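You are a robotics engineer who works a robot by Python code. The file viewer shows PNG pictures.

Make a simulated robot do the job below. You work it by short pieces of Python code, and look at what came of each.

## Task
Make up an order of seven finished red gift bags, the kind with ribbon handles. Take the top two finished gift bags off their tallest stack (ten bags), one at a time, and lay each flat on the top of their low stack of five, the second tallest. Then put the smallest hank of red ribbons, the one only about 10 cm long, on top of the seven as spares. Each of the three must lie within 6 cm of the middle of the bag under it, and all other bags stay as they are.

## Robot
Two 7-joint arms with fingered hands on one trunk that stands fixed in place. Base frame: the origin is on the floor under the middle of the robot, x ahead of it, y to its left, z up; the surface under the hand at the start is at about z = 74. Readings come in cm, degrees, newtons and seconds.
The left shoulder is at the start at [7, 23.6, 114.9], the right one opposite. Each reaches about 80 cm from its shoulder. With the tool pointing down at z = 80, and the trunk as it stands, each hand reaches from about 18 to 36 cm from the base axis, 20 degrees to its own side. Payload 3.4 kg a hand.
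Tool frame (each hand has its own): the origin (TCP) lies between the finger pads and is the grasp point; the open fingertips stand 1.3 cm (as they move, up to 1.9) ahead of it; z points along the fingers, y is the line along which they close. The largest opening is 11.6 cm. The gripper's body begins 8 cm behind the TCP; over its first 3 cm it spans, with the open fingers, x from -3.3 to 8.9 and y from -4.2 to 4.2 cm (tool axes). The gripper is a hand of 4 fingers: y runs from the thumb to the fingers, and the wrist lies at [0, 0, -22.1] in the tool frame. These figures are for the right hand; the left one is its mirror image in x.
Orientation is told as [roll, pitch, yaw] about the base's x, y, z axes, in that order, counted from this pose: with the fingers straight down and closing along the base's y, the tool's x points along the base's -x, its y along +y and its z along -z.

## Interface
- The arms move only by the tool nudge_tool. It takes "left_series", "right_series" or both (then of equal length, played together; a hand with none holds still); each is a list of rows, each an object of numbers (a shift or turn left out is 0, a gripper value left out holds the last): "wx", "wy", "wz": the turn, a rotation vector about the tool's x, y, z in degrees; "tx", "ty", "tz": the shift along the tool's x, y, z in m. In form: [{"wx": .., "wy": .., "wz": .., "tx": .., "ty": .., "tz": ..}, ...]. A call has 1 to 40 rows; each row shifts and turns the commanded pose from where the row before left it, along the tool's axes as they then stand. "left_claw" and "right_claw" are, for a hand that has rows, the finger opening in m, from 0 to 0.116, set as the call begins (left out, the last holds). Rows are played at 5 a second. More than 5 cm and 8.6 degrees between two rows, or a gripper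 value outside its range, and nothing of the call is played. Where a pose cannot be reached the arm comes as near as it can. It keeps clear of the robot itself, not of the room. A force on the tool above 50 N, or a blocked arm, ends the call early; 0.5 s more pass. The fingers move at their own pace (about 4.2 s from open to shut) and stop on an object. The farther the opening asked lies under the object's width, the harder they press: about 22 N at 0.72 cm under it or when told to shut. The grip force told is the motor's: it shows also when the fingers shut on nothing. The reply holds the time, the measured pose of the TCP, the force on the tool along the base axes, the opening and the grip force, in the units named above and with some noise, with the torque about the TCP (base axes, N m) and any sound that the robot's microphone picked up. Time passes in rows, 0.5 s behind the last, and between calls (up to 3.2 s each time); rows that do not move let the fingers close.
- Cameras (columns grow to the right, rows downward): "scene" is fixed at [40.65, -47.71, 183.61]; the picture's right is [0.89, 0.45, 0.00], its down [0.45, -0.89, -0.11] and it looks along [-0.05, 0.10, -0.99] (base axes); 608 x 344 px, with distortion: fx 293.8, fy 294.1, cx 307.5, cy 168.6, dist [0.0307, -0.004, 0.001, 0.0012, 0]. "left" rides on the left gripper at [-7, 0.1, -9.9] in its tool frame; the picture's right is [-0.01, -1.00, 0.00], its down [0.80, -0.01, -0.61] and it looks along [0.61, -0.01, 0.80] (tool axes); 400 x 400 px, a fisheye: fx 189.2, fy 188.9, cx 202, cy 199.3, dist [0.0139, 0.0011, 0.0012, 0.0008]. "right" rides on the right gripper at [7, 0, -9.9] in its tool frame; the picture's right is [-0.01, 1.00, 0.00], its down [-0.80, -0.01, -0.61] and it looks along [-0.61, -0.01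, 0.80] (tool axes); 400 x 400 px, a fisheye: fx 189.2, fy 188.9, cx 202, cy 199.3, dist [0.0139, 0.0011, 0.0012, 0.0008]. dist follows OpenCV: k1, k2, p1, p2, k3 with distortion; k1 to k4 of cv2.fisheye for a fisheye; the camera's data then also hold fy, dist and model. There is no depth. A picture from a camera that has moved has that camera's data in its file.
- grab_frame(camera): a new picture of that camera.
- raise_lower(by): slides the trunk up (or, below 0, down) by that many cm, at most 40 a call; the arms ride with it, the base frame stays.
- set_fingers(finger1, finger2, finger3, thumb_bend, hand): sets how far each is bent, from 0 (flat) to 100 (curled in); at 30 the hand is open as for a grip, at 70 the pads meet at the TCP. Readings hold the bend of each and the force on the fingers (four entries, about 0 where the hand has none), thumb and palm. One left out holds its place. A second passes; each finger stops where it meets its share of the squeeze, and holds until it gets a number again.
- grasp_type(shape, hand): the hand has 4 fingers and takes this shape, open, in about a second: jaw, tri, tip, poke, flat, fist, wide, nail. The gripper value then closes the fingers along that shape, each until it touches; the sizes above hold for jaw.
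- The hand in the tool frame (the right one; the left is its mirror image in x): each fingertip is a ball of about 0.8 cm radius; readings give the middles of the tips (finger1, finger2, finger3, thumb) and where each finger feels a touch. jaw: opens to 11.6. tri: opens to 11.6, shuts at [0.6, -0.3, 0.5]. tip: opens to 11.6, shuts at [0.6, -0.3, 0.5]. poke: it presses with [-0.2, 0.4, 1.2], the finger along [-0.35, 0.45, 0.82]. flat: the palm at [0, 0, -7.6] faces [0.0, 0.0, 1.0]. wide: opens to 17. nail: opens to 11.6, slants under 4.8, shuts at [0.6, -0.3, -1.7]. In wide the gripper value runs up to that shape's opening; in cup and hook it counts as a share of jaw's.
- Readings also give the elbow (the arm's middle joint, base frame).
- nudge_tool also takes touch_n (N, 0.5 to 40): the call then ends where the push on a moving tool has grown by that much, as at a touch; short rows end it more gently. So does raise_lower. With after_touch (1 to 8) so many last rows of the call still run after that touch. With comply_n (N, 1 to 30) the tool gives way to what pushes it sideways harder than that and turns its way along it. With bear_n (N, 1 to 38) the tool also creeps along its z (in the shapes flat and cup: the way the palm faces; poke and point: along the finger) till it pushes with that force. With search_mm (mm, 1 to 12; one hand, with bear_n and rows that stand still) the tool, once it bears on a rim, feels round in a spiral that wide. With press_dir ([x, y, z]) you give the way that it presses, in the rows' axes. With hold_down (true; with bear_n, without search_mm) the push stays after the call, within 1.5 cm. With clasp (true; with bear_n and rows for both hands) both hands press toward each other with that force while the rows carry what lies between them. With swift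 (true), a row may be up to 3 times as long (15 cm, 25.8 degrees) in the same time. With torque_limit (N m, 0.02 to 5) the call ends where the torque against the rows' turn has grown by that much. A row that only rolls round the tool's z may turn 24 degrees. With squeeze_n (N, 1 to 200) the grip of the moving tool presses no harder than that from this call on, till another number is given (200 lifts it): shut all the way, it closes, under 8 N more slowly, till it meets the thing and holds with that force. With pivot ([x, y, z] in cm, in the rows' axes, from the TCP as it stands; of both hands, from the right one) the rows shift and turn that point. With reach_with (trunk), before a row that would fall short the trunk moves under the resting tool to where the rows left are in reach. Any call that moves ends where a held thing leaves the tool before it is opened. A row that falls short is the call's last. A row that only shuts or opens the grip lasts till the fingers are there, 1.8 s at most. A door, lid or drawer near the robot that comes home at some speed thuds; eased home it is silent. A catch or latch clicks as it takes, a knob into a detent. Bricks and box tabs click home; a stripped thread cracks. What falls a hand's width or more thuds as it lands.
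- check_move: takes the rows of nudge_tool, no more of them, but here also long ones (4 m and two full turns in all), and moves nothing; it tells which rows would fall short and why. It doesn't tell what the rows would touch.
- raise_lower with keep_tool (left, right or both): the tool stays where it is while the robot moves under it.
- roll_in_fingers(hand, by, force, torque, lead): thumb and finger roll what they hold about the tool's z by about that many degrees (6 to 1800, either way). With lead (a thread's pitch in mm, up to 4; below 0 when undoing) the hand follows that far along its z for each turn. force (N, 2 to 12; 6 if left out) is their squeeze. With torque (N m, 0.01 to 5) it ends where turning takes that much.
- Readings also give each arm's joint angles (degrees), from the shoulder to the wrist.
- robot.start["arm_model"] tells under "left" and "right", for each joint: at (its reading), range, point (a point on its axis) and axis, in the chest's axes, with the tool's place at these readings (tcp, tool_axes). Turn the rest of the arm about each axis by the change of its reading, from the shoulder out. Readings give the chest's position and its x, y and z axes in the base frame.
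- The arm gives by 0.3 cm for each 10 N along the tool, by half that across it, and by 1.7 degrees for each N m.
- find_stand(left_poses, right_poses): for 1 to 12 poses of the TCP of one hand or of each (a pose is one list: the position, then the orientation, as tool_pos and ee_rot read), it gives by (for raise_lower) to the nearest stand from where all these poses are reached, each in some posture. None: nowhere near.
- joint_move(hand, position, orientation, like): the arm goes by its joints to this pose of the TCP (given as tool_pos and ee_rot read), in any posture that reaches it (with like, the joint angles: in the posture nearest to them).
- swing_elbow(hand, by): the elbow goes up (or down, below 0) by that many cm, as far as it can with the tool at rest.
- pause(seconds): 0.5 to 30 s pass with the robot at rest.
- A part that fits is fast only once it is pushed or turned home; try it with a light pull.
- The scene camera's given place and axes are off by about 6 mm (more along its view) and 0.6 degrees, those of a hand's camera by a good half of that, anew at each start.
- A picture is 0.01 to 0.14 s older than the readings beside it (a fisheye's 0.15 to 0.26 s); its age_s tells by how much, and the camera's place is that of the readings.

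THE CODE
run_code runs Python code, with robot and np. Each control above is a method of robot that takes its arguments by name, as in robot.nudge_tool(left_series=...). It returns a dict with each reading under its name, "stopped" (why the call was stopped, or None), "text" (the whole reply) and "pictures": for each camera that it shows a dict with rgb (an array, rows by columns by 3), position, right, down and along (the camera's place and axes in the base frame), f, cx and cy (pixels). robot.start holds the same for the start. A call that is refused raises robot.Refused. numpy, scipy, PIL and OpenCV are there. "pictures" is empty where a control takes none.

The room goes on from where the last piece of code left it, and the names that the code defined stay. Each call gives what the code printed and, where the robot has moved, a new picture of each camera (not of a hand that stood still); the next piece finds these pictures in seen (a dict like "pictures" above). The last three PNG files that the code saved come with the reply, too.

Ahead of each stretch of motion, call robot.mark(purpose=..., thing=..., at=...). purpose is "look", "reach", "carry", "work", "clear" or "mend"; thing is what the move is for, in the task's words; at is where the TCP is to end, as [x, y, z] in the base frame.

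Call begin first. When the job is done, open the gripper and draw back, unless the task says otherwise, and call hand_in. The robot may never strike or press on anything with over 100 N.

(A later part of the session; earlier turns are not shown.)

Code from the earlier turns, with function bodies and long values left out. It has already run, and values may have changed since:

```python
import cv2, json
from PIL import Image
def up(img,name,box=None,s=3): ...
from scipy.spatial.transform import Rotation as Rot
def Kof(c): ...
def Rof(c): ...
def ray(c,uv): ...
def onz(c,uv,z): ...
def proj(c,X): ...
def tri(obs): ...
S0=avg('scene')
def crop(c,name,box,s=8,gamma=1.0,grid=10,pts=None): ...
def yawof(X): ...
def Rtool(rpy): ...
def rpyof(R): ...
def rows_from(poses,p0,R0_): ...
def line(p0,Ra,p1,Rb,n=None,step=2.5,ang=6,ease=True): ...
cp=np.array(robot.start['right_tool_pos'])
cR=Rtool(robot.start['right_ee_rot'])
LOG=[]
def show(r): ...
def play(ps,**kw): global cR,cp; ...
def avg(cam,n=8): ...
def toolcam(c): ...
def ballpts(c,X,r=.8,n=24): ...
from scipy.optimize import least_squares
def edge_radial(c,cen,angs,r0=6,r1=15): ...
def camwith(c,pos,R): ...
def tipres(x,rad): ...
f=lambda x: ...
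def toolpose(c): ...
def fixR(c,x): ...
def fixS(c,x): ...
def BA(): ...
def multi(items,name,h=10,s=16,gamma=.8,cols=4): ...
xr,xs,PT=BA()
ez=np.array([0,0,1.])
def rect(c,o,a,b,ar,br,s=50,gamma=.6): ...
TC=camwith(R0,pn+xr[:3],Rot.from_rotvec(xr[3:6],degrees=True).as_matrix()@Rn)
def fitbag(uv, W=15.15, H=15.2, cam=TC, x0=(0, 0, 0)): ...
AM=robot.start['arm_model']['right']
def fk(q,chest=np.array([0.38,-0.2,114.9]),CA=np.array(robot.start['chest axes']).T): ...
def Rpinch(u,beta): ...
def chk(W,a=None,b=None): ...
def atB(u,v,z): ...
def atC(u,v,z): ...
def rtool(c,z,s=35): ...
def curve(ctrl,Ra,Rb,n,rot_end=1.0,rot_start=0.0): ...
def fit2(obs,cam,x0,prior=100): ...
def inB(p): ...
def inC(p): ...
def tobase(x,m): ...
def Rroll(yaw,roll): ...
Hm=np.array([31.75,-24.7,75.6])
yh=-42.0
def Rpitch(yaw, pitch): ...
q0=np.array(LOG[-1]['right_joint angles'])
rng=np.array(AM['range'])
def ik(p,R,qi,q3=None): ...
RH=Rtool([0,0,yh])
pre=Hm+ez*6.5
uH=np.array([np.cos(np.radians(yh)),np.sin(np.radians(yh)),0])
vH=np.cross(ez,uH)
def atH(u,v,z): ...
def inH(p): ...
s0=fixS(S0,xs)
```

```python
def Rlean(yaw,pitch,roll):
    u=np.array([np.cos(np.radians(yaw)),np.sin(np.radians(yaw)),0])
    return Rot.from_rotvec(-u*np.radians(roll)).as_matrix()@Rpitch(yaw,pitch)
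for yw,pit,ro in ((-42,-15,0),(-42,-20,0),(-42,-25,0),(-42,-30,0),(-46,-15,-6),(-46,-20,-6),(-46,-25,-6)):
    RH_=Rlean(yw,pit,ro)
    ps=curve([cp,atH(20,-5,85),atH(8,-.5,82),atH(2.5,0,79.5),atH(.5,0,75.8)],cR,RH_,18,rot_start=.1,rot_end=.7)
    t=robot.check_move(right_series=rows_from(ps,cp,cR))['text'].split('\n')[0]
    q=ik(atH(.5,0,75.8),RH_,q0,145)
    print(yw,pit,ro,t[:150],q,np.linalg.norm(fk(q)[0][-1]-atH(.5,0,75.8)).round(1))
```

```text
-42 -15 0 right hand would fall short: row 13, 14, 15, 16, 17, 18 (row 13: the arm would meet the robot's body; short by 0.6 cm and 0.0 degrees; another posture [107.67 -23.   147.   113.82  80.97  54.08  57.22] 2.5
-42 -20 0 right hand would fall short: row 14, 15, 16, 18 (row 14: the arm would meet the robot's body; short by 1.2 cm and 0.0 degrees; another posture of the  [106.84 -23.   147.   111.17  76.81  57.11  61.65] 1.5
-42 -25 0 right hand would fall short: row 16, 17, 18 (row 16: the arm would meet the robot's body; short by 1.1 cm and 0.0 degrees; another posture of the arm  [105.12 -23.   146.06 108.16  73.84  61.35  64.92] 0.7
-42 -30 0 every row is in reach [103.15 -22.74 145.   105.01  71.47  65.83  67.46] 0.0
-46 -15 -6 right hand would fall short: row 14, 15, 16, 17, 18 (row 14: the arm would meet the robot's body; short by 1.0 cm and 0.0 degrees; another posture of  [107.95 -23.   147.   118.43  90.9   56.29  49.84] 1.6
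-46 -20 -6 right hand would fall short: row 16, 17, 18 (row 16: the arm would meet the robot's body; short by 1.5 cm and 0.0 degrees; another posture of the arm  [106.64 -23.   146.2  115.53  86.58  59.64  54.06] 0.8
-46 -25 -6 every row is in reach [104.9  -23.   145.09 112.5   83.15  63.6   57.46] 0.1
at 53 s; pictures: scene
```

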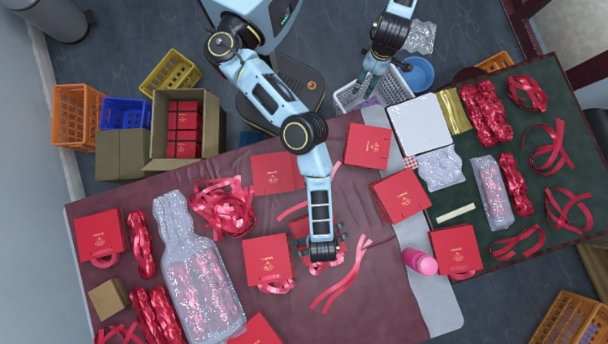

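```python
rs=np.random.RandomState(0)
def allik(p,R,N=60):
    out=[]
    for _ in range(N):
        qi=rng[:,0]+rs.rand(7)*(rng[:,1]-rng[:,0]);q=ik(p,R,qi);P_,T=fk(q)
        if np.linalg.norm(P_[-1]-p)<.1 and Rot.from_matrix(T.T@R).magnitude()<.01: out.append(q)
    out.sort(key=lambda q:(q[5]>0,q[2]));return out
np.set_printoptions(precision=1,suppress=True,linewidth=150)
for p in (atH(0,0,76),atC(0,.4,83)):
    print(p)
    for q in allik(p,RH,45): print('  ',q,fk(q)[0][3])
for up_ in (10,15,20,25,28):
  for pit in (0,-12,-20):
    p=atH(0,0,81-up_);R=Rpitch(yh,pit);q=ik(p,R,q0,143);print(up_,pit,q,np.linalg.norm(fk(q)[0][-1]-p).round(1))
np.set_printoptions(precision=2)
```

```text
[ 31.8 -24.7  76. ]
   [  82.    70.  -118.1  129.8   63.3  -65.4   18.4] [ 18.6 -48.5 112. ]
   [ 49.4  72.  -83.3 129.8  59.3 -74.   13.4] [ 15.8 -48.8 107.9]
   [ 49.1  72.  -83.  129.8  59.3 -74.1  13.3] [ 15.8 -48.8 107.9]
   [ 12.7  65.  -43.5 129.8  52.7 -85.3   5.7] [ 12.1 -47.6 102.4]
   [  4.7  60.5 -34.3 129.8  49.8 -89.4   2.3] [ 10.7 -46.7 100.3]
   [  3.2  59.4 -32.4 129.8  49.  -90.4   1.5] [ 10.4 -46.4  99.8]
   [ -7.3  46.1 -18.7 129.8  40.2 -99.9  -8.1] [  7.3 -42.7  95.1]
   [ -14.5    6.6   -0.2  129.8    7.  -115.   -43.1] [  3.1 -26.8  87.9]
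   [ -13.8   -8.     5.1  129.7   -7.2 -115.   -57.9] [  3.4 -20.1  87.9]
   [ -11.6  -23.    11.2  129.7  -21.2 -111.6  -72.6] [  4.8 -13.5  89.5]
   [ 107.9   59.7 -147.   129.7 -112.    53.  -155.1] [ 22.3 -46.5 117.3]
   [  83.    69.8 -119.1  129.7 -116.5   65.1 -161.5] [ 18.7 -48.4 112.1]
   [  58.9   72.1  -93.4  129.7 -119.5   71.7 -165.2] [ 16.6 -48.8 109. ]
   [  58.6   72.1  -93.   129.7 -119.5   71.8 -165.3] [ 16.5 -48.8 109. ]
   [  20.6   67.9  -52.2  129.7 -125.3   82.2 -172. ] [ 13.1 -48.1 103.9]
   [  20.5   67.9  -52.2  129.8 -125.3   82.2 -172. ] [ 13.1 -48.1 103.9]
   [  -7.1   46.3  -18.9  129.7 -139.6   99.8  172. ] [  7.4 -42.8  95.1]
   [  -7.2   46.3  -18.9  129.7 -139.6   99.8  172. ] [  7.4 -42.8  95.1]
   [-12.7 -17.3   8.7 129.8 164.  113.3 112.8] [  4.1 -15.9  88.7]
   [-12.7 -17.3   8.8 129.7 164.  113.3 112.8] [  4.1 -15.9  88.7]
   [-12.7 -17.3   8.8 129.7 164.  113.3 112.8] [  4.1 -15.9  88.7]
   [ -56.7  147.    10.9  129.7 -106.7   28.1 -141.9] [ 28.1 -38.1 125.3]
   [ -56.7  147.    11.   129.7 -106.5   28.2 -142. ] [ 28.1 -38.1 125.3]
[ 49.7 -56.2  83. ]
   [ 80.8  63.8 -96.5  51.6  96.1 -75.9 -60.7] [ 21.5 -46.9 112.3]
   [ 71.5  63.7 -80.2  51.6  87.9 -79.6 -60.6] [ 21.2 -46.9 110.7]
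   [ 54.4  59.7 -47.4  51.6  69.9 -87.6 -62.2] [ 21.  -46.2 107.4]
   [ 45.6  52.7 -23.4  51.6  52.9 -94.4 -65.8] [ 21.4 -44.7 104.6]
   [ 42.9  47.2 -10.1  51.6  41.  -98.2 -69.4] [ 22.1 -43.4 103. ]
   [ 42.7  46.3  -8.1  51.6  38.9 -98.8 -70.1] [ 22.2 -43.1 102.7]
   [  45.3   30.1   22.6   51.6    3.1 -104.1  -84.1] [ 25.4 -38.3 100.5]
   [  45.7   29.4   23.8   51.6    1.5 -104.1  -84.8] [ 25.6 -38.1 100.5]
   [  50.7   21.9   38.8   51.6  -18.  -102.9  -92.9] [ 27.7 -35.5 101. ]
   [  60.9   13.7   60.6   51.6  -45.2  -96.9 -102.8] [ 30.5 -32.6 103.5]
   [ 105.6   24.7  147.    51.5 -149.5  -58.1  -97.7] [ 31.1 -36.5 119.1]
   [ 105.6   24.7  147.    51.6 -149.6  -58.1  -97.7] [ 31.1 -36.5 119.1]
   [ 105.6   55.9 -147.    51.5  -52.5   63.7  114. ] [ 23.8 -45.4 117.1]
   [  99.7   59.7 -132.5   51.6  -63.4   67.4  116.6] [ 22.9 -46.2 115.6]
   [  97.    60.8 -126.7   51.6  -67.2   68.8  117.3] [ 22.6 -46.4 115.1]
   [  83.6   63.6 -101.5   51.6  -81.3   74.8  119.1] [ 21.6 -46.9 112.7]
   [ 74.4  63.8 -85.2  51.5 -89.6  78.5 119.4] [ 21.3 -46.9 111.2]
   [ 65.   62.9 -68.4  51.6 -98.1  82.3 119.1] [ 21.  -46.8 109.6]
   [  53.2   59.1  -44.8   51.6 -111.6   88.3  117.5] [ 21.  -46.1 107.1]
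   [  52.6   58.8  -43.4   51.6 -112.6   88.7  117.4] [ 21.  -46.  106.9]
   [  44.    50.1  -16.7   51.6 -132.9   96.3  112.5] [ 21.7 -44.1 103.7]
   [  43.3   35.7   12.3   51.5 -164.   103.2  101.2] [ 24.2 -40.1 100.9]
   [ 58.8  14.9  56.6  51.6 139.6  98.4  78.8] [ 30.  -33.  102.9]
   [ 67.   11.1  72.2  51.6 121.3  92.2  73.5] [ 31.7 -31.6 105.4]
   [ 67.1  11.1  72.3  51.6 121.2  92.2  73.5] [ 31.7 -31.6 105.5]
   [ 75.4   9.6  87.1  51.6 104.6  85.3  70.6] [ 32.8 -31.  108.4]
   [ 76.7   9.6  89.4  51.6 102.   84.1  70.3] [ 32.9 -31.  108.9]
   [79.9  9.7 94.9 51.6 95.9 81.3 69.9] [ 33.1 -31.1 110. ]
   [ 86.5  10.9 106.7  51.7  82.6  75.3  69.9] [ 33.4 -31.5 112.5]
   [102.4  20.8 138.6  51.6  42.4  60.7  78.1] [ 31.9 -35.1 118.2]
10 0 [ 98.7 -23.  147.  115.2 106.6  46.4  36.9] 5.2
10 -12 [ 98.5 -23.  147.  109.2  90.3  50.4  53. ] 2.8
10 -20 [ 96.5 -23.  145.3 104.5  83.1  56.5  60.5] 1.6
15 0 [ 88.8 -23.  147.  105.9 111.3  43.   38.5] 4.6
15 -12 [ 88.9 -23.  146.3 100.9  94.8  47.7  54.3] 2.2
15 -20 [ 87.3 -23.  144.3  96.8  87.6  53.9  61.7] 1.0
20 0 [ 79.7 -23.  147.   96.2 114.8  37.8  40.8] 3.6
20 -12 [ 79.6 -23.  145.   91.9  98.1  44.5  56.8] 1.5
20 -20 [ 78.6 -23.  143.1  88.6  91.2  50.6  63.8] 0.1
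25 0 [ 70.8 -23.  146.2  85.7 117.1  31.9  43.9] 2.4
25 -12 [ 70.9 -23.  143.4  82.6 100.3  40.3  60.1] 0.3
25 -20 [ 69.7 -18.5 143.   76.   89.3  47.3  68.2] 0.0
28 0 [ 65.3 -23.  144.9  79.1 117.7  28.5  46.5] 1.6
28 -12 [ 65.7 -21.  143.   75.2  99.   37.7  63.1] 0.0
28 -20 [ 63.9 -15.2 143.   66.6  86.5  45.6  72.4] 0.0
at 53 s; pictures: none, as the robot has not moved
```

```python
RH=Rlean(-43,-32,-2);gH=atH(.2,0,76.4);pre=gH-5.5*RH[:,2]
print(inH(pre),[inH(gH+RH@[sx*1.9,sy*3.3,1.0]) for sx in (1,-1) for sy in (1,-1)])
ps1=curve([cp,atH(24,-7,85.3),atH(7,0,84.5),pre],cR,RH,16,rot_start=.05,rot_end=.75)
for yw,pit in ((47,-25),(55,-30),(-133,-30)):
    RP=Rlean(yw,pit,-2)
    ps=ps1+line(pre,RH,gH,RH,n=2)+curve([gH,gH-8*RH[:,2],atH(15,-3,88),atC(0,.4,89),atC(0,.4,83.5)],RH,RP,22,rot_start=.2,rot_end=.85)
    print(yw,pit,robot.check_move(right_series=rows_from(ps,cp,cR))['text'].split('\n')[0],ik(atC(0,.4,83.5),RP,q0,125))
```

```text
[ 3.11 -0.21 81.06] [array([-1.88,  3.33, 76.67]), array([-2.  , -3.27, 76.44]), array([ 1.34,  3.34, 74.66]), array([ 1.22, -3.25, 74.43])]
47 -25 every row is in reach [ 87.71  14.   125.    31.57  34.92  75.19   9.03]
55 -30 every row is in reach [ 89.08   8.44 125.    39.47  29.91  68.95   3.96]
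-133 -30 every row is in reach [ 93.58  27.02 125.    52.1   90.35  79.37 141.88]
at 53 s; pictures: scene
```

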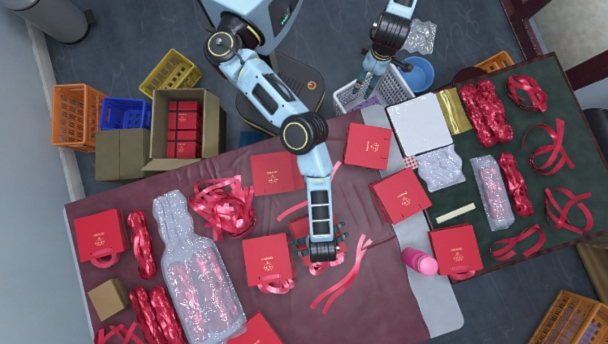

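```python
RH=Rlean(-43,-32,-1);gH=atH(.2,0,76.9);pre=gH-5.0*RH[:,2]
ps1=curve([cp,atH(24,-7,85.5),atH(7,0,85),pre],cR,RH,17,rot_start=.05,rot_end=.75)
print(robot.check_move(right_series=rows_from(ps1,cp,cR))['text'].split('\n')[0])
robot.mark(purpose='reach',thing='smallest hank of red ribbons',at=[float(v) for v in gH])
r=play(ps1,right_claw=0.08,squeeze_n=8)
R22=avg('right',8)
crop(R22,'a.png',(0,0,400,400),3,grid=20)
def camnow(c,p=None,R=None):
    p=cp if p is None else p;R=cR if R is None else R
    return camwith(c,p+R@TC['position'],R@Rof(TC))
c22=camnow(R22,np.array(r['right_tool_pos']),Rtool(r['right_ee_rot']))
ims=[]
for z in (74,76):
    ims.append(np.hstack([rect(c,atH(0,0,z),vH,uH,(-10,10),(-9,9),32,gamma=.8) for c in (s0,c22)]))
Image.fromarray(np.vstack(ims)).save('b.png')
```

```text
every row is in reach
t 57.3 stop None pos [33.85, -26.56, 81.04] rot [1.1, 31.8, -42.3] F [0.1, -0.2, -0.6] M [0.02, 0.03, -0.01]
  w 7.97 gf 0.0 [0.1, 0.0, 0.0, 0.1, 0.0, 0.0] bend [43.0, 42.0, 42.0, 42.0] tips [[1.89, 4.78, 0.53], [-1.86, 4.77, 0.47], [-1.79, -4.82, 0.4], [1.86, -4.79, 0.56]]
  q [110.3, -21.0, 142.2, 106.0, 64.9, 72.6, 69.2] elbow [32.11, -15.42, 122.27] chest [0.3, -0.08, 114.94]
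   right joints allow a turn about the tool's z of : [20.0, -240.0]
at 57 s; pictures: scene, right, a.png, b.png
```

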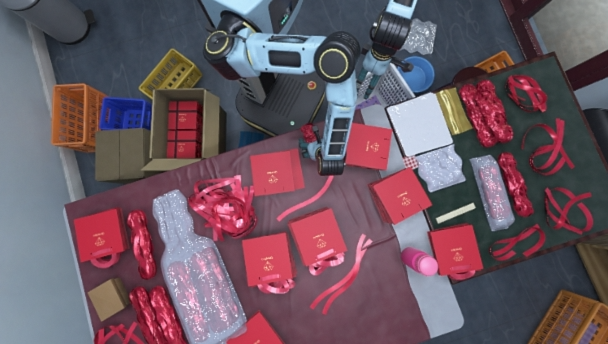

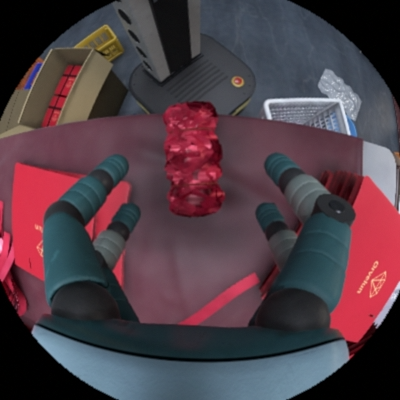

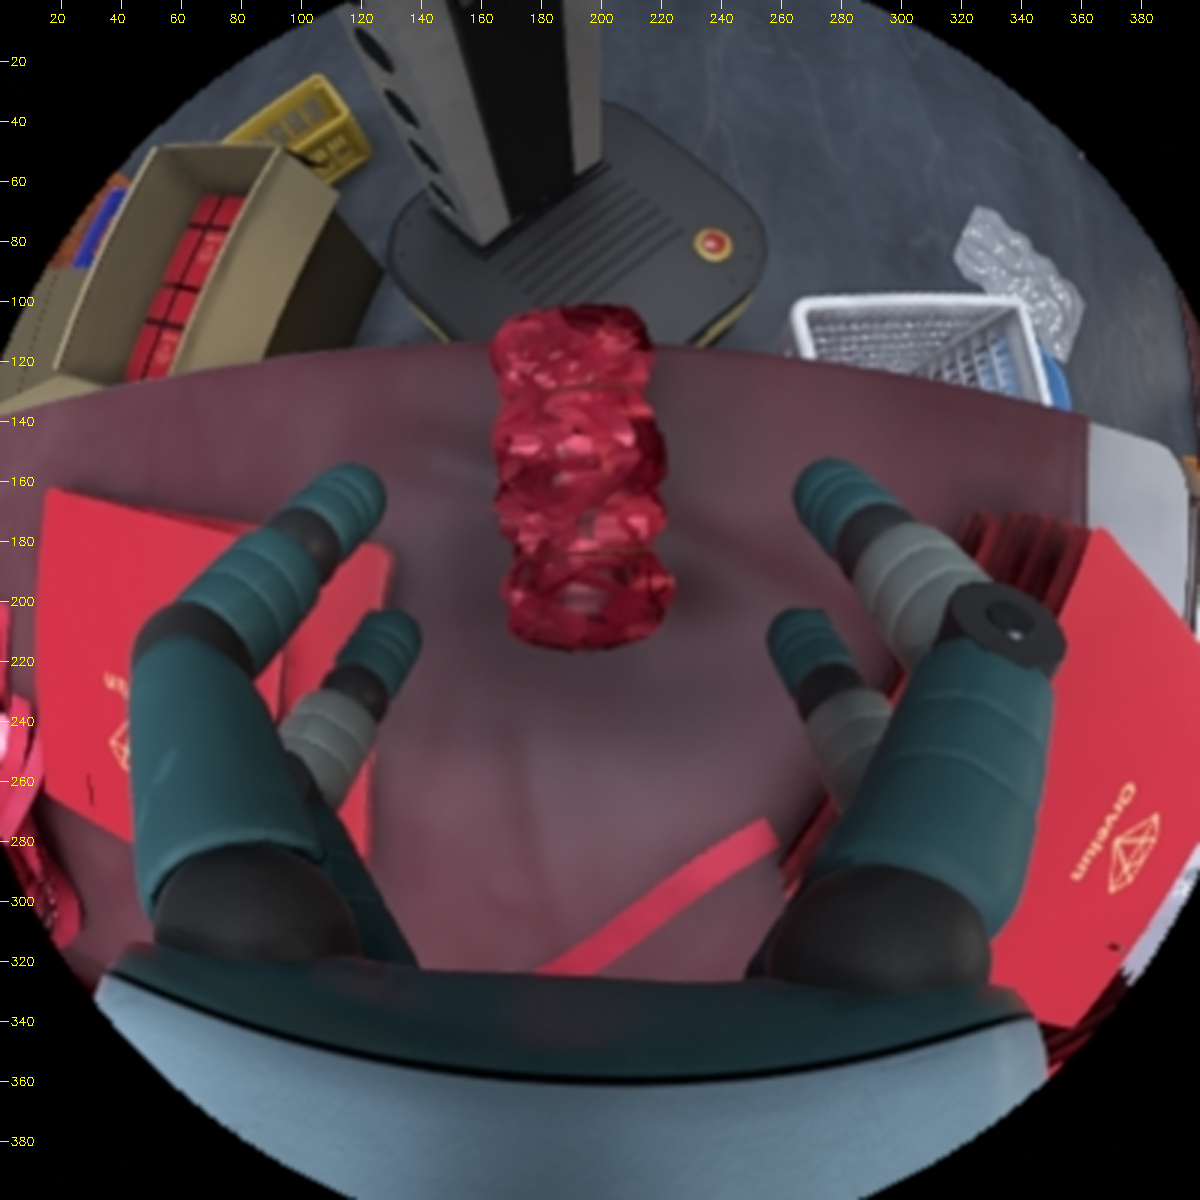

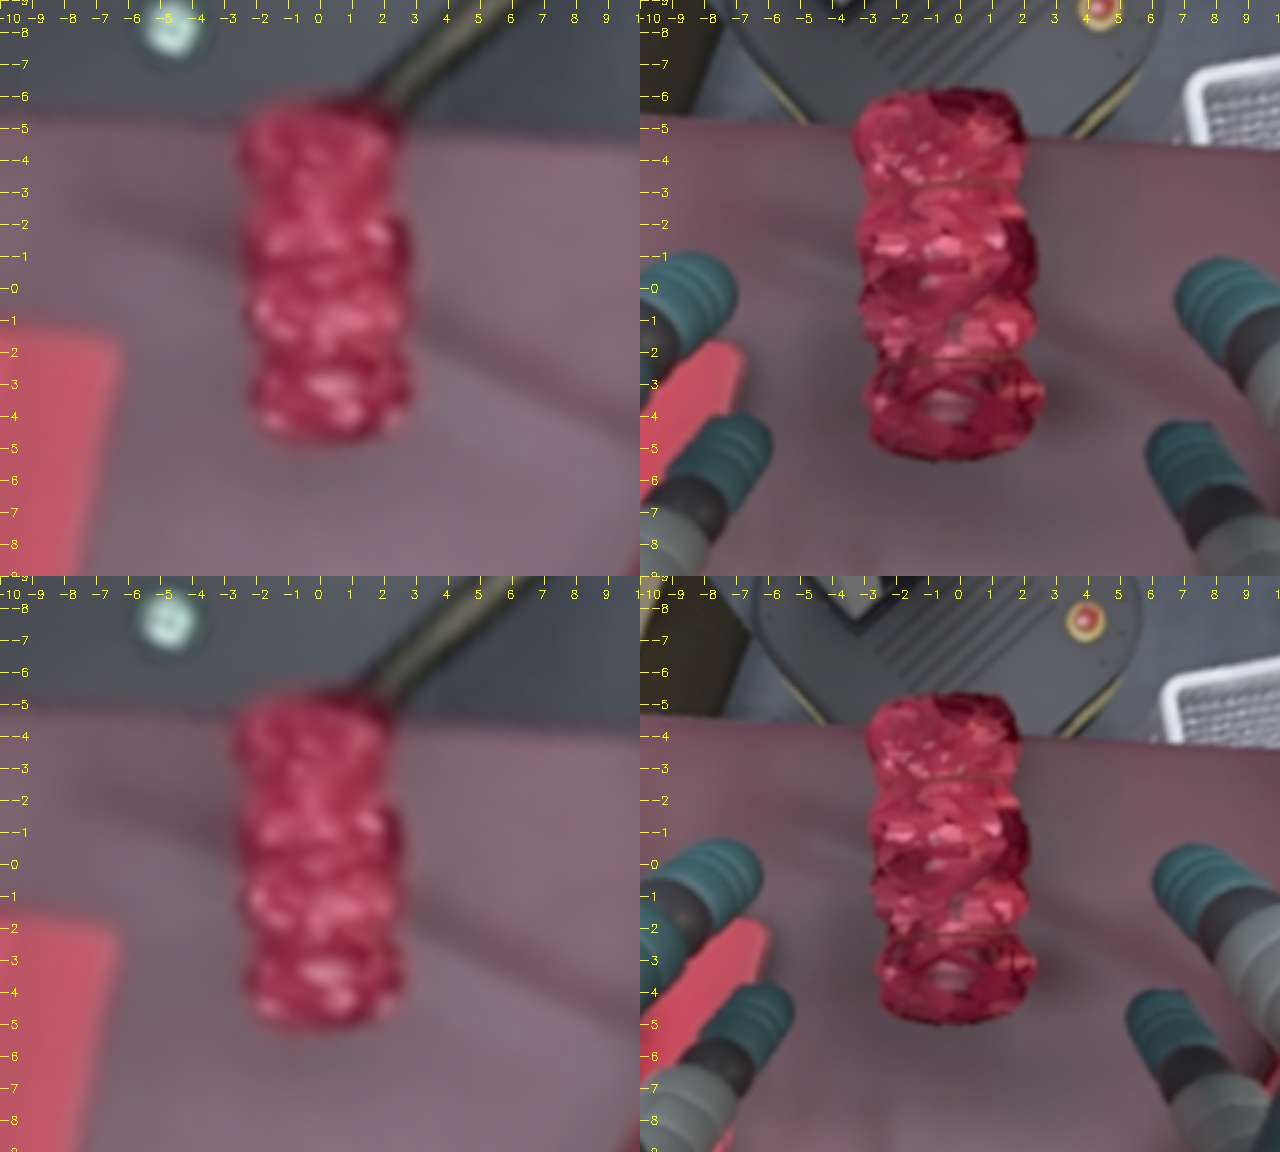

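```python
RH=Rlean(-41,-32,-1);gH=atH(.1,-.35,76.55)
ps=curve([cp,atH(.9,-.35,78.5),gH],cR,RH,7)
t=robot.check_move(right_series=rows_from(ps,cp,cR))['text'].split('\n')[0];print(t)
if t.startswith('every'):
    robot.mark(purpose='reach',thing='smallest hank of red ribbons',at=[float(v) for v in gH])
    r=play(ps,touch_n=4)
    if r['stopped'] is None:
        r=play([(cp,cR)]*9,right_claw=0.0,squeeze_n=8)
    R23=avg('right',6)
    crop(R23,'a.png',(0,0,400,400),3,grid=20)
```

```text
every row is in reach
t 60.2 stop None pos [31.57, -24.79, 76.52] rot [1.0, 32.1, -40.4] F [-0.2, 0.5, 0.2] M [0.03, -0.01, -0.02]
  w 7.97 gf 0.1 [0.0, 0.0, 0.0, 0.0, 0.0, 0.0] bend [43.0, 42.0, 42.0, 42.0] tips [[1.89, 4.78, 0.53], [-1.86, 4.77, 0.47], [-1.79, -4.82, 0.4], [1.86, -4.79, 0.56]]
  q [104.8, -21.6, 145.9, 106.1, 69.3, 66.8, 66.0] elbow [32.92, -14.71, 119.43] chest [0.29, -0.07, 114.94]
   right joints allow a turn about the tool's z of : [20.0, -240.0]
t 64.3 stop None pos [31.56, -24.8, 76.52] rot [1.0, 32.2, -40.4] F [-0.1, 0.9, 0.8] M [0.02, 0.03, 0.01]
  w 2.96 gf 5.4 [4.4, 4.0, 4.0, 0.1, 4.4, 0.0] bend [62.0, 56.0, 57.0, 62.0] tips [[1.88, 2.01, 0.31], [-1.9, 2.91, 0.37], [-1.93, -2.71, 0.3], [1.93, -2.03, 0.46]]
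  q [104.8, -21.6, 145.9, 106.1, 69.3, 66.9, 66.1] elbow [32.92, -14.71, 119.43] chest [0.29, -0.07, 114.94]
   left_mean force : [0.0, -0.07, -0.12]
   right_mean force : [-0.24, -0.09, 0.03]
   right_touch : [[1.4, 2.18, 1.24], [-1.89, 2.19, 0.41], [-1.81, -2.03, 0.4], [1.51, -1.99, 1.22]]
   right joints allow a turn about the tool's z of : [20.0, -240.0]
at 64 s; pictures: scene, right, a.png
```

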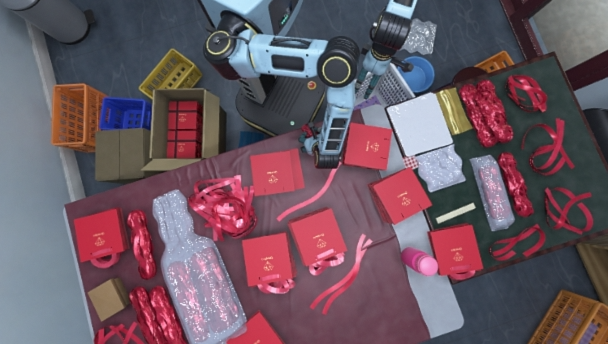

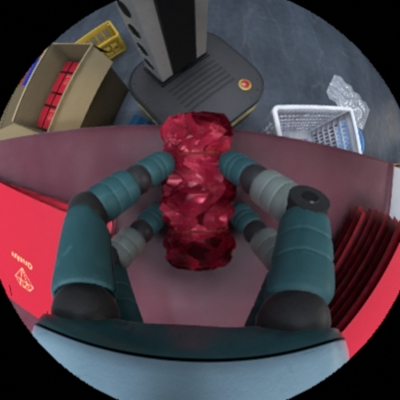

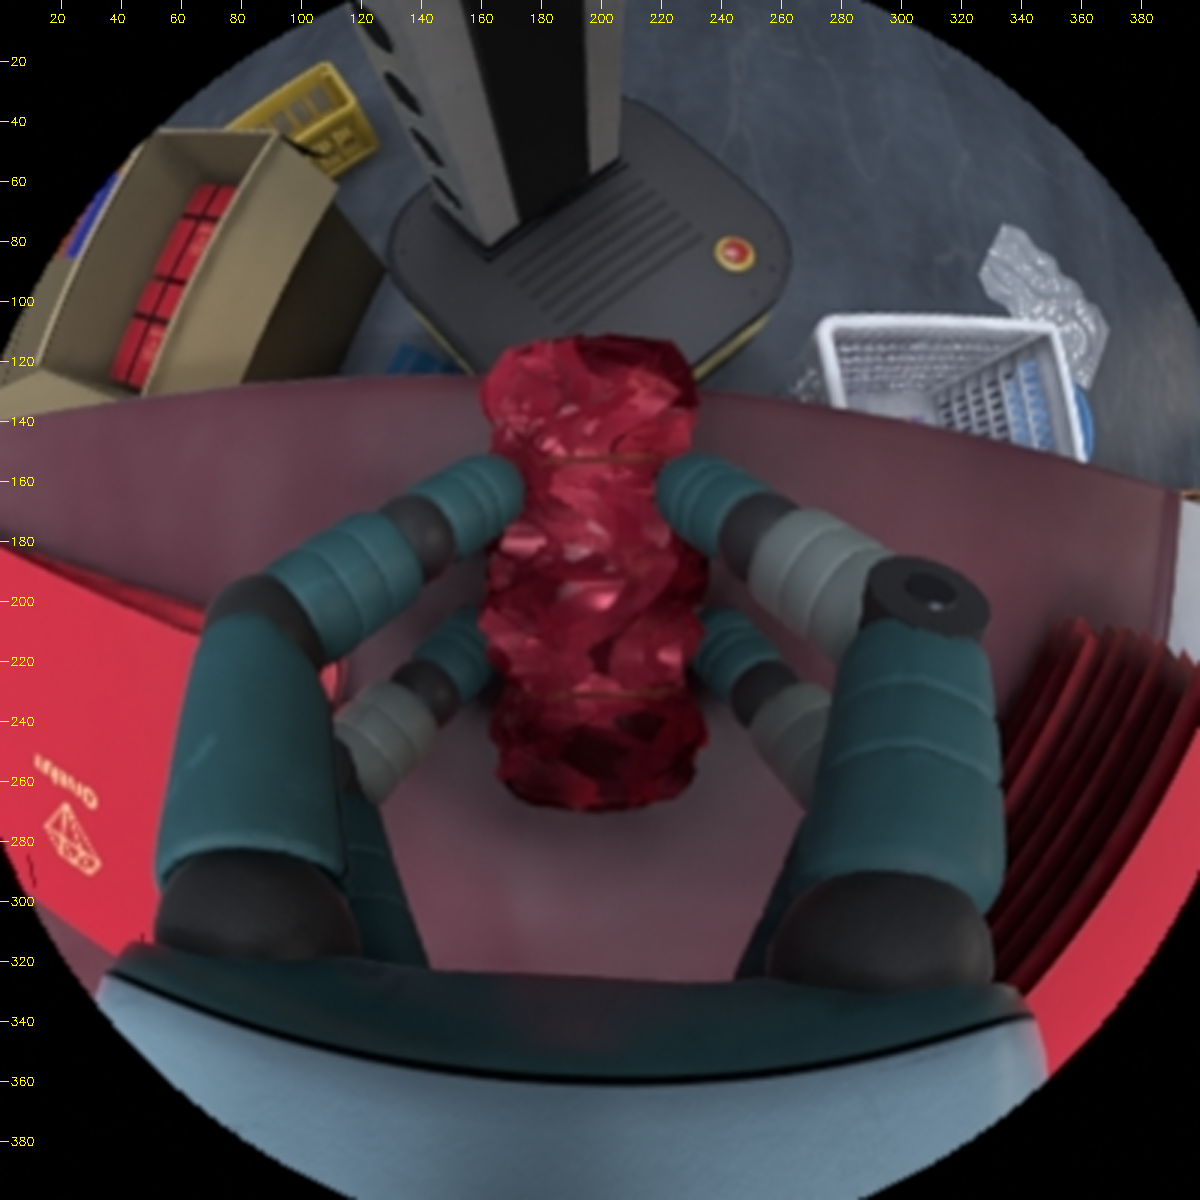

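```python
top7=81.3
gP=atC(0,.4,top7+2.55)
robot.mark(purpose='carry',thing='smallest hank of red ribbons',at=[float(v) for v in gP])
r=play([(cp+ez*d+uH*e,cR) for d,e in ((.15,0),(.45,.1),(1,.4),(1.8,.9),(2.8,1.6),(3.6,2.2))])
R24=avg('right',6)
crop(R24,'a.png',(0,0,400,400),3,grid=20)
L24=avg('left',4);crop(L24,'b.png',(240,60,400,240),6)
```

```text
t 66.1 stop None pos [33.22, -26.23, 80.37] rot [1.0, 32.0, -40.3] F [-0.2, -0.8, -0.9] M [0.02, -0.01, 0.01]
  w 2.96 gf 5.2 [4.4, 4.1, 4.0, 0.0, 4.5, 0.0] bend [62.0, 56.0, 57.0, 62.0] tips [[1.88, 2.01, 0.31], [-1.9, 2.91, 0.37], [-1.93, -2.71, 0.3], [1.93, -2.03, 0.46]]
  q [108.9, -21.7, 142.4, 105.8, 65.3, 72.0, 67.7] elbow [32.44, -15.11, 121.21] chest [0.3, -0.08, 114.94]
   right_touch : [[1.41, 2.07, 1.17], [-1.87, 2.22, 0.45], [-1.76, -2.06, 0.38], [1.53, -1.97, 1.2]]
   right joints allow a turn about the tool's z of : [20.0, -240.0]
at 66 s; pictures: scene, right, a.png, b.png
```

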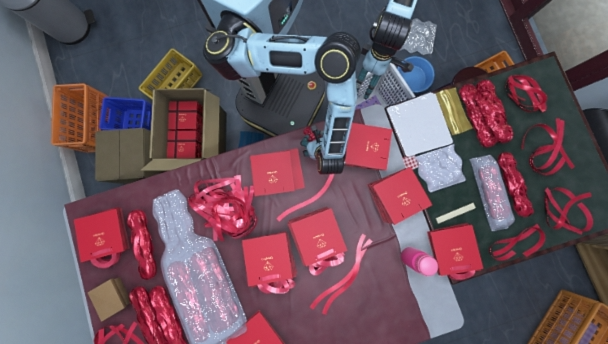

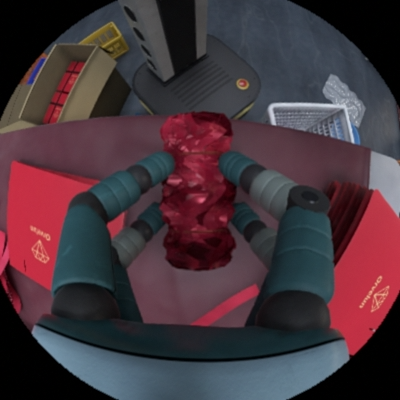

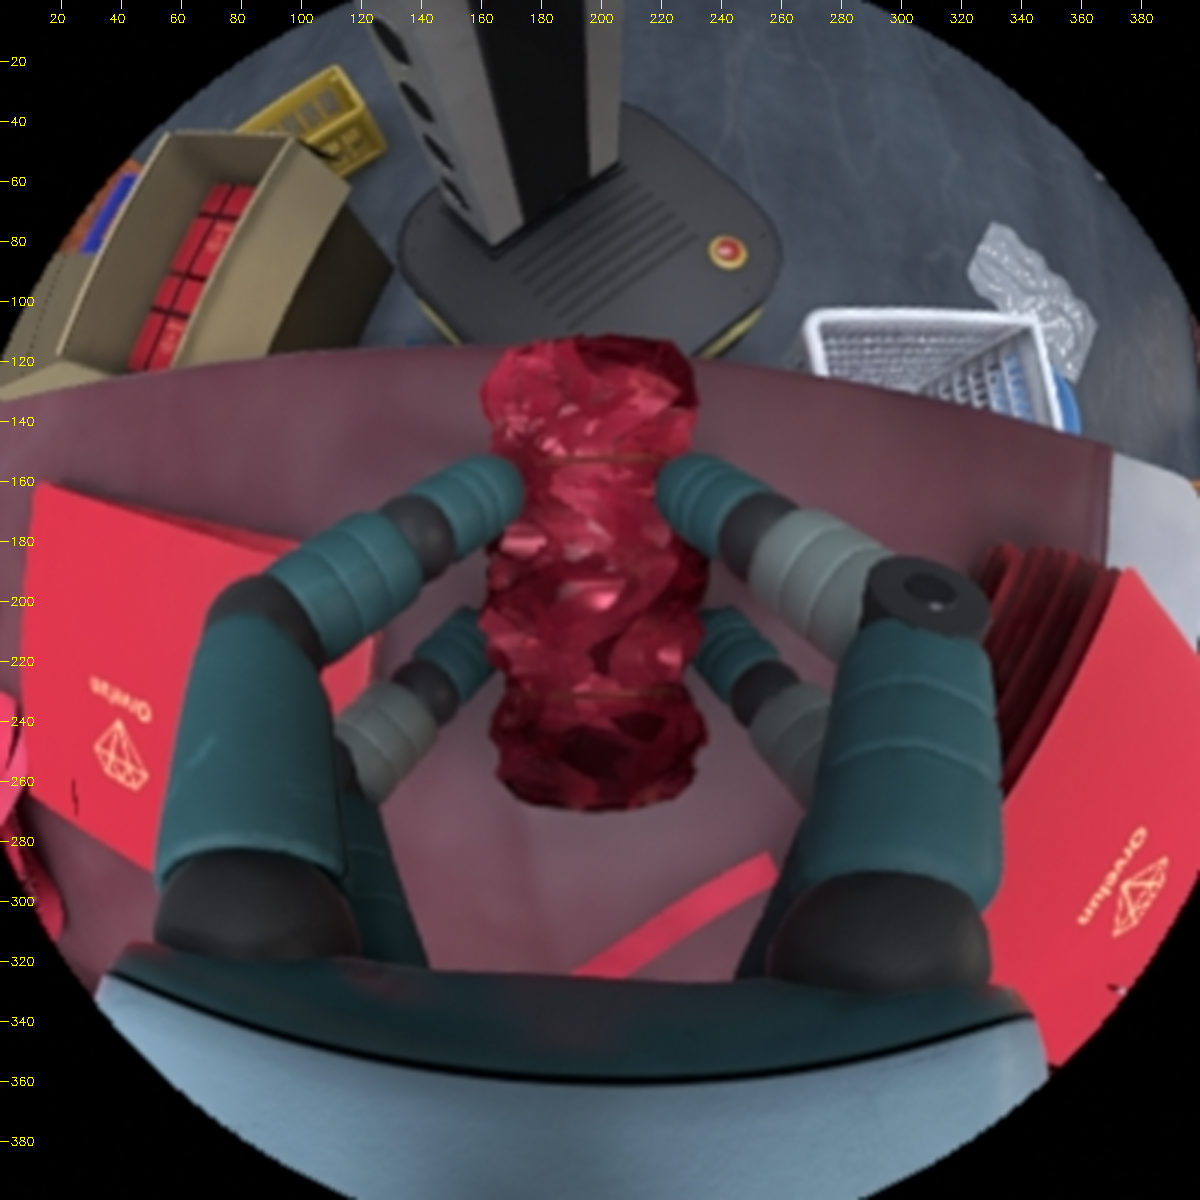

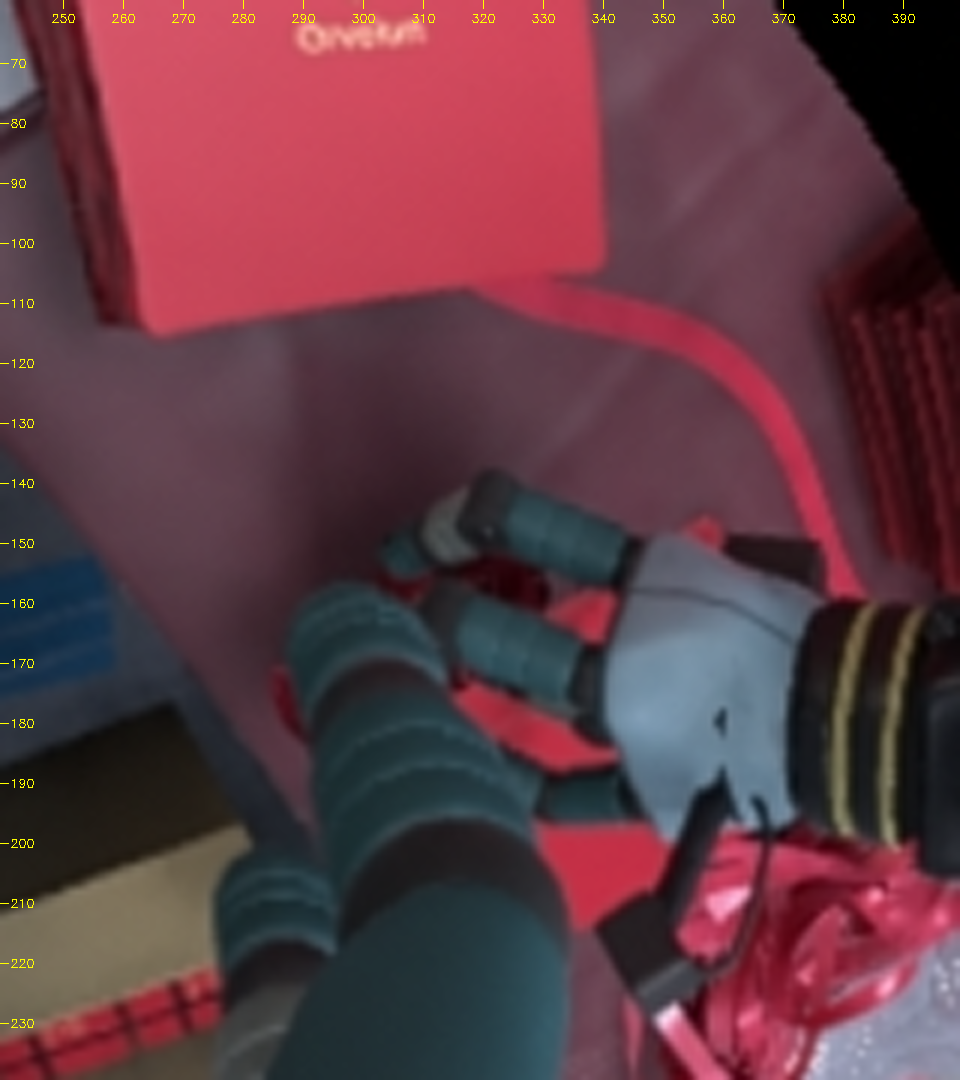

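```python
RP=Rlean(-132,-32,-1)
aboveP=gP+ez*1.2
ps=curve([cp,cp+ez*5+uH*4,atH(18,-5,88),gP+ez*4,aboveP],cR,RP,22,rot_start=.12,rot_end=.93)
rows=rows_from(ps,cp,cR);print(max(np.linalg.norm([w['wx'],w['wy'],w['wz']]) for w in rows))
t=robot.check_move(right_series=rows_from(ps+[(gP-ez*.3,RP)],cp,cR))['text'].split('\n')[0];print(t)
print([round(float(p[2]),1) for p,_ in ps])
if t.startswith('every'):
    robot.mark(purpose='carry',thing='smallest hank of red ribbons',at=[float(v) for v in gP])
    r=play(ps)
    if r['stopped'] is None:
        r=play(line(cp,cR,gP-ez*.25,RP,n=6,ease=False),touch_n=2)
    R25=avg('right',6)
    crop(R25,'a.png',(0,0,400,400),3,grid=20)
```

```text
7.127946530757089
every row is in reach
[80.6, 81.3, 82.2, 83.1, 84.1, 85.0, 85.8, 86.4, 86.9, 87.3, 87.6, 87.8, 87.9, 87.9, 87.9, 87.8, 87.7, 87.4, 87.0, 86.4, 85.7, 85.0]
t 71.0 stop None pos [49.82, -56.39, 85.3] rot [1.2, 32.1, -131.3] F [0.2, -0.1, -0.8] M [-0.02, 0.02, -0.01]
  w 2.96 gf 5.6 [4.2, 4.4, 3.2, 0.0, 5.3, 0.1] bend [61.0, 56.0, 58.0, 61.0] tips [[1.89, 2.11, 0.43], [-1.94, 2.82, 0.5], [-1.96, -2.67, 0.31], [1.84, -1.89, 0.36]]
  q [97.9, 29.8, 128.0, 51.0, 84.2, 80.6, 142.4] elbow [29.75, -38.89, 115.99] chest [0.34, -0.22, 114.82]
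   right_touch : [[1.44, 2.15, 1.23], [-1.89, 2.27, 0.4], [-1.92, -1.96, 0.42], [1.53, -1.98, 1.19]]
   right joints allow a turn about the tool's z of : [20.0, -320.0]
t 73.0 stop stopped in row 6 (right hand): the force on the tool changed by as much as was asked; the commanded pose now lies on the row's line, as far along as the tool got pos [49.72, -56.28, 84.07] rot [1.3, 32.1, -131.4] F [-0.4, 0.5, -0.4] M [0.03, 0.0, 0.02]
  w 2.96 gf 5.6 [4.5, 4.4, 3.1, 0.0, 5.5, 0.0] bend [61.0, 56.0, 58.0, 61.0] tips [[1.89, 2.11, 0.43], [-1.94, 2.82, 0.5], [-1.96, -2.67, 0.31], [1.84, -1.89, 0.36]]
  q [94.4, 29.5, 126.9, 49.6, 88.2, 81.2, 142.1] elbow [29.75, -38.86, 115.11] chest [0.26, -0.26, 115.02]
   right_touch : [[1.51, 2.1, 1.37], [-1.88, 2.26, 0.45], [-1.97, -2.02, 0.37], [1.51, -2.04, 1.13]]
   right joints allow a turn about the tool's z of : [20.0, -310.0]
   stopped in row 6 (right hand) : the force on the tool changed by as much as was asked; the commanded pose now lies on the row's line, as far along as the tool got
at 73 s; pictures: scene, right, a.png
```

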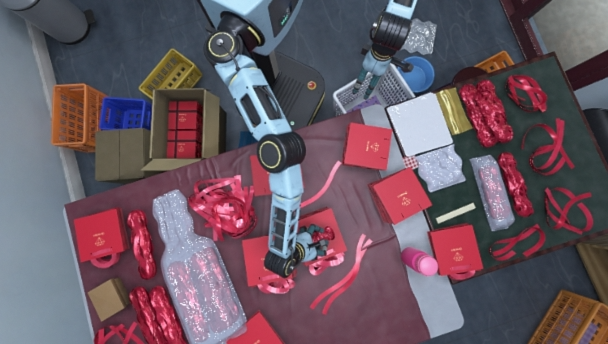

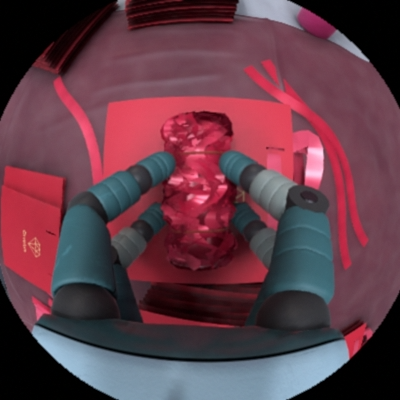

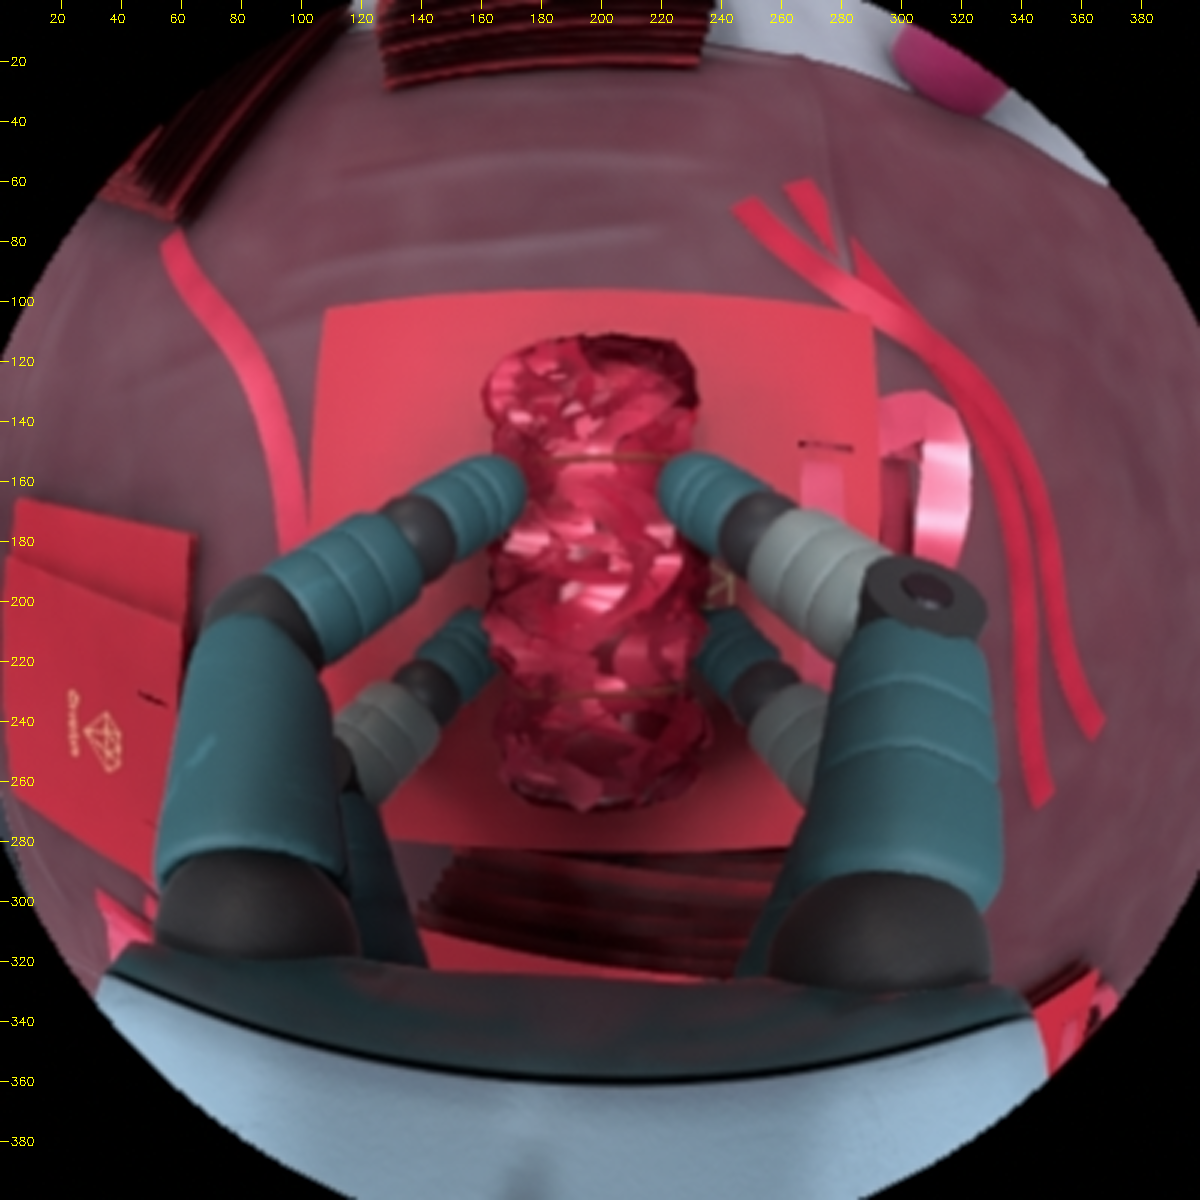

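```python
endp=np.array([39.,-59.,97.])
robot.mark(purpose='clear',thing='smallest hank of red ribbons',at=[float(v) for v in endp])
RE=Rlean(-118,-24,0)
ps=curve([cp,cp-cR[:,2]*5+ez*3,endp],cR,RE,11,rot_start=.35)
t=robot.check_move(right_series=rows_from(ps,cp,cR))['text'].split('\n')[0];print(t)
r=play([(cp,cR)],right_claw=0.078)
if t.startswith('every') and r['right_grip_width']>6.5:
    r=play(ps)
R26=avg('right',6);S26=avg('scene',12)
crop(R26,'a.png',(0,0,400,400),3,grid=20)
Image.fromarray(np.vstack([cv2.resize(c['rgb'][90:344,50:520],None,fx=3,fy=3,interpolation=cv2.INTER_CUBIC) for c in (S0,S26)])).save('b.png')
```

```text
every row is in reach
t 74.2 stop None pos [49.72, -56.27, 84.1] rot [1.3, 32.1, -131.4] F [0.7, 0.2, -0.2] M [0.01, -0.02, 0.0]
  w 7.64 gf 0.0 [0.0, 0.0, 0.1, 0.0, 0.0, 0.0] bend [43.0, 43.0, 44.0, 44.0] tips [[1.92, 4.68, 0.61], [-1.93, 4.81, 0.49], [-1.92, -4.63, 0.5], [1.9, -4.69, 0.41]]
  q [94.4, 29.5, 126.9, 49.6, 88.1, 81.2, 142.1] elbow [29.75, -38.86, 115.11] chest [0.25, -0.25, 115.02]
   left_mean force : [0.1, -0.04, 0.04]
   right_mean force : [-0.33, -0.02, 0.18]
   right joints allow a turn about the tool's z of : [20.0, -310.0]
t 77.0 stop None pos [39.06, -58.82, 96.97] rot [-0.1, 23.9, -117.9] F [-0.4, 0.4, 0.4] M [0.01, 0.03, -0.02]
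  w 7.68 gf 0.2 [0.0, 0.0, 0.0, 0.1, 0.0, 0.0] bend [43.0, 43.0, 44.0, 44.0] tips [[1.92, 4.68, 0.61], [-1.89, 4.7, 0.42], [-1.92, -4.63, 0.5], [1.9, -4.69, 0.41]]
  q [112.6, 23.8, 106.1, 67.7, 73.4, 96.2, 122.1] elbow [29.45, -37.13, 123.4] chest [0.23, -0.25, 115.02]
   right joints allow a turn about the tool's z of : [50.0, -320.0]
at 77 s; pictures: scene, right, a.png, b.png
```

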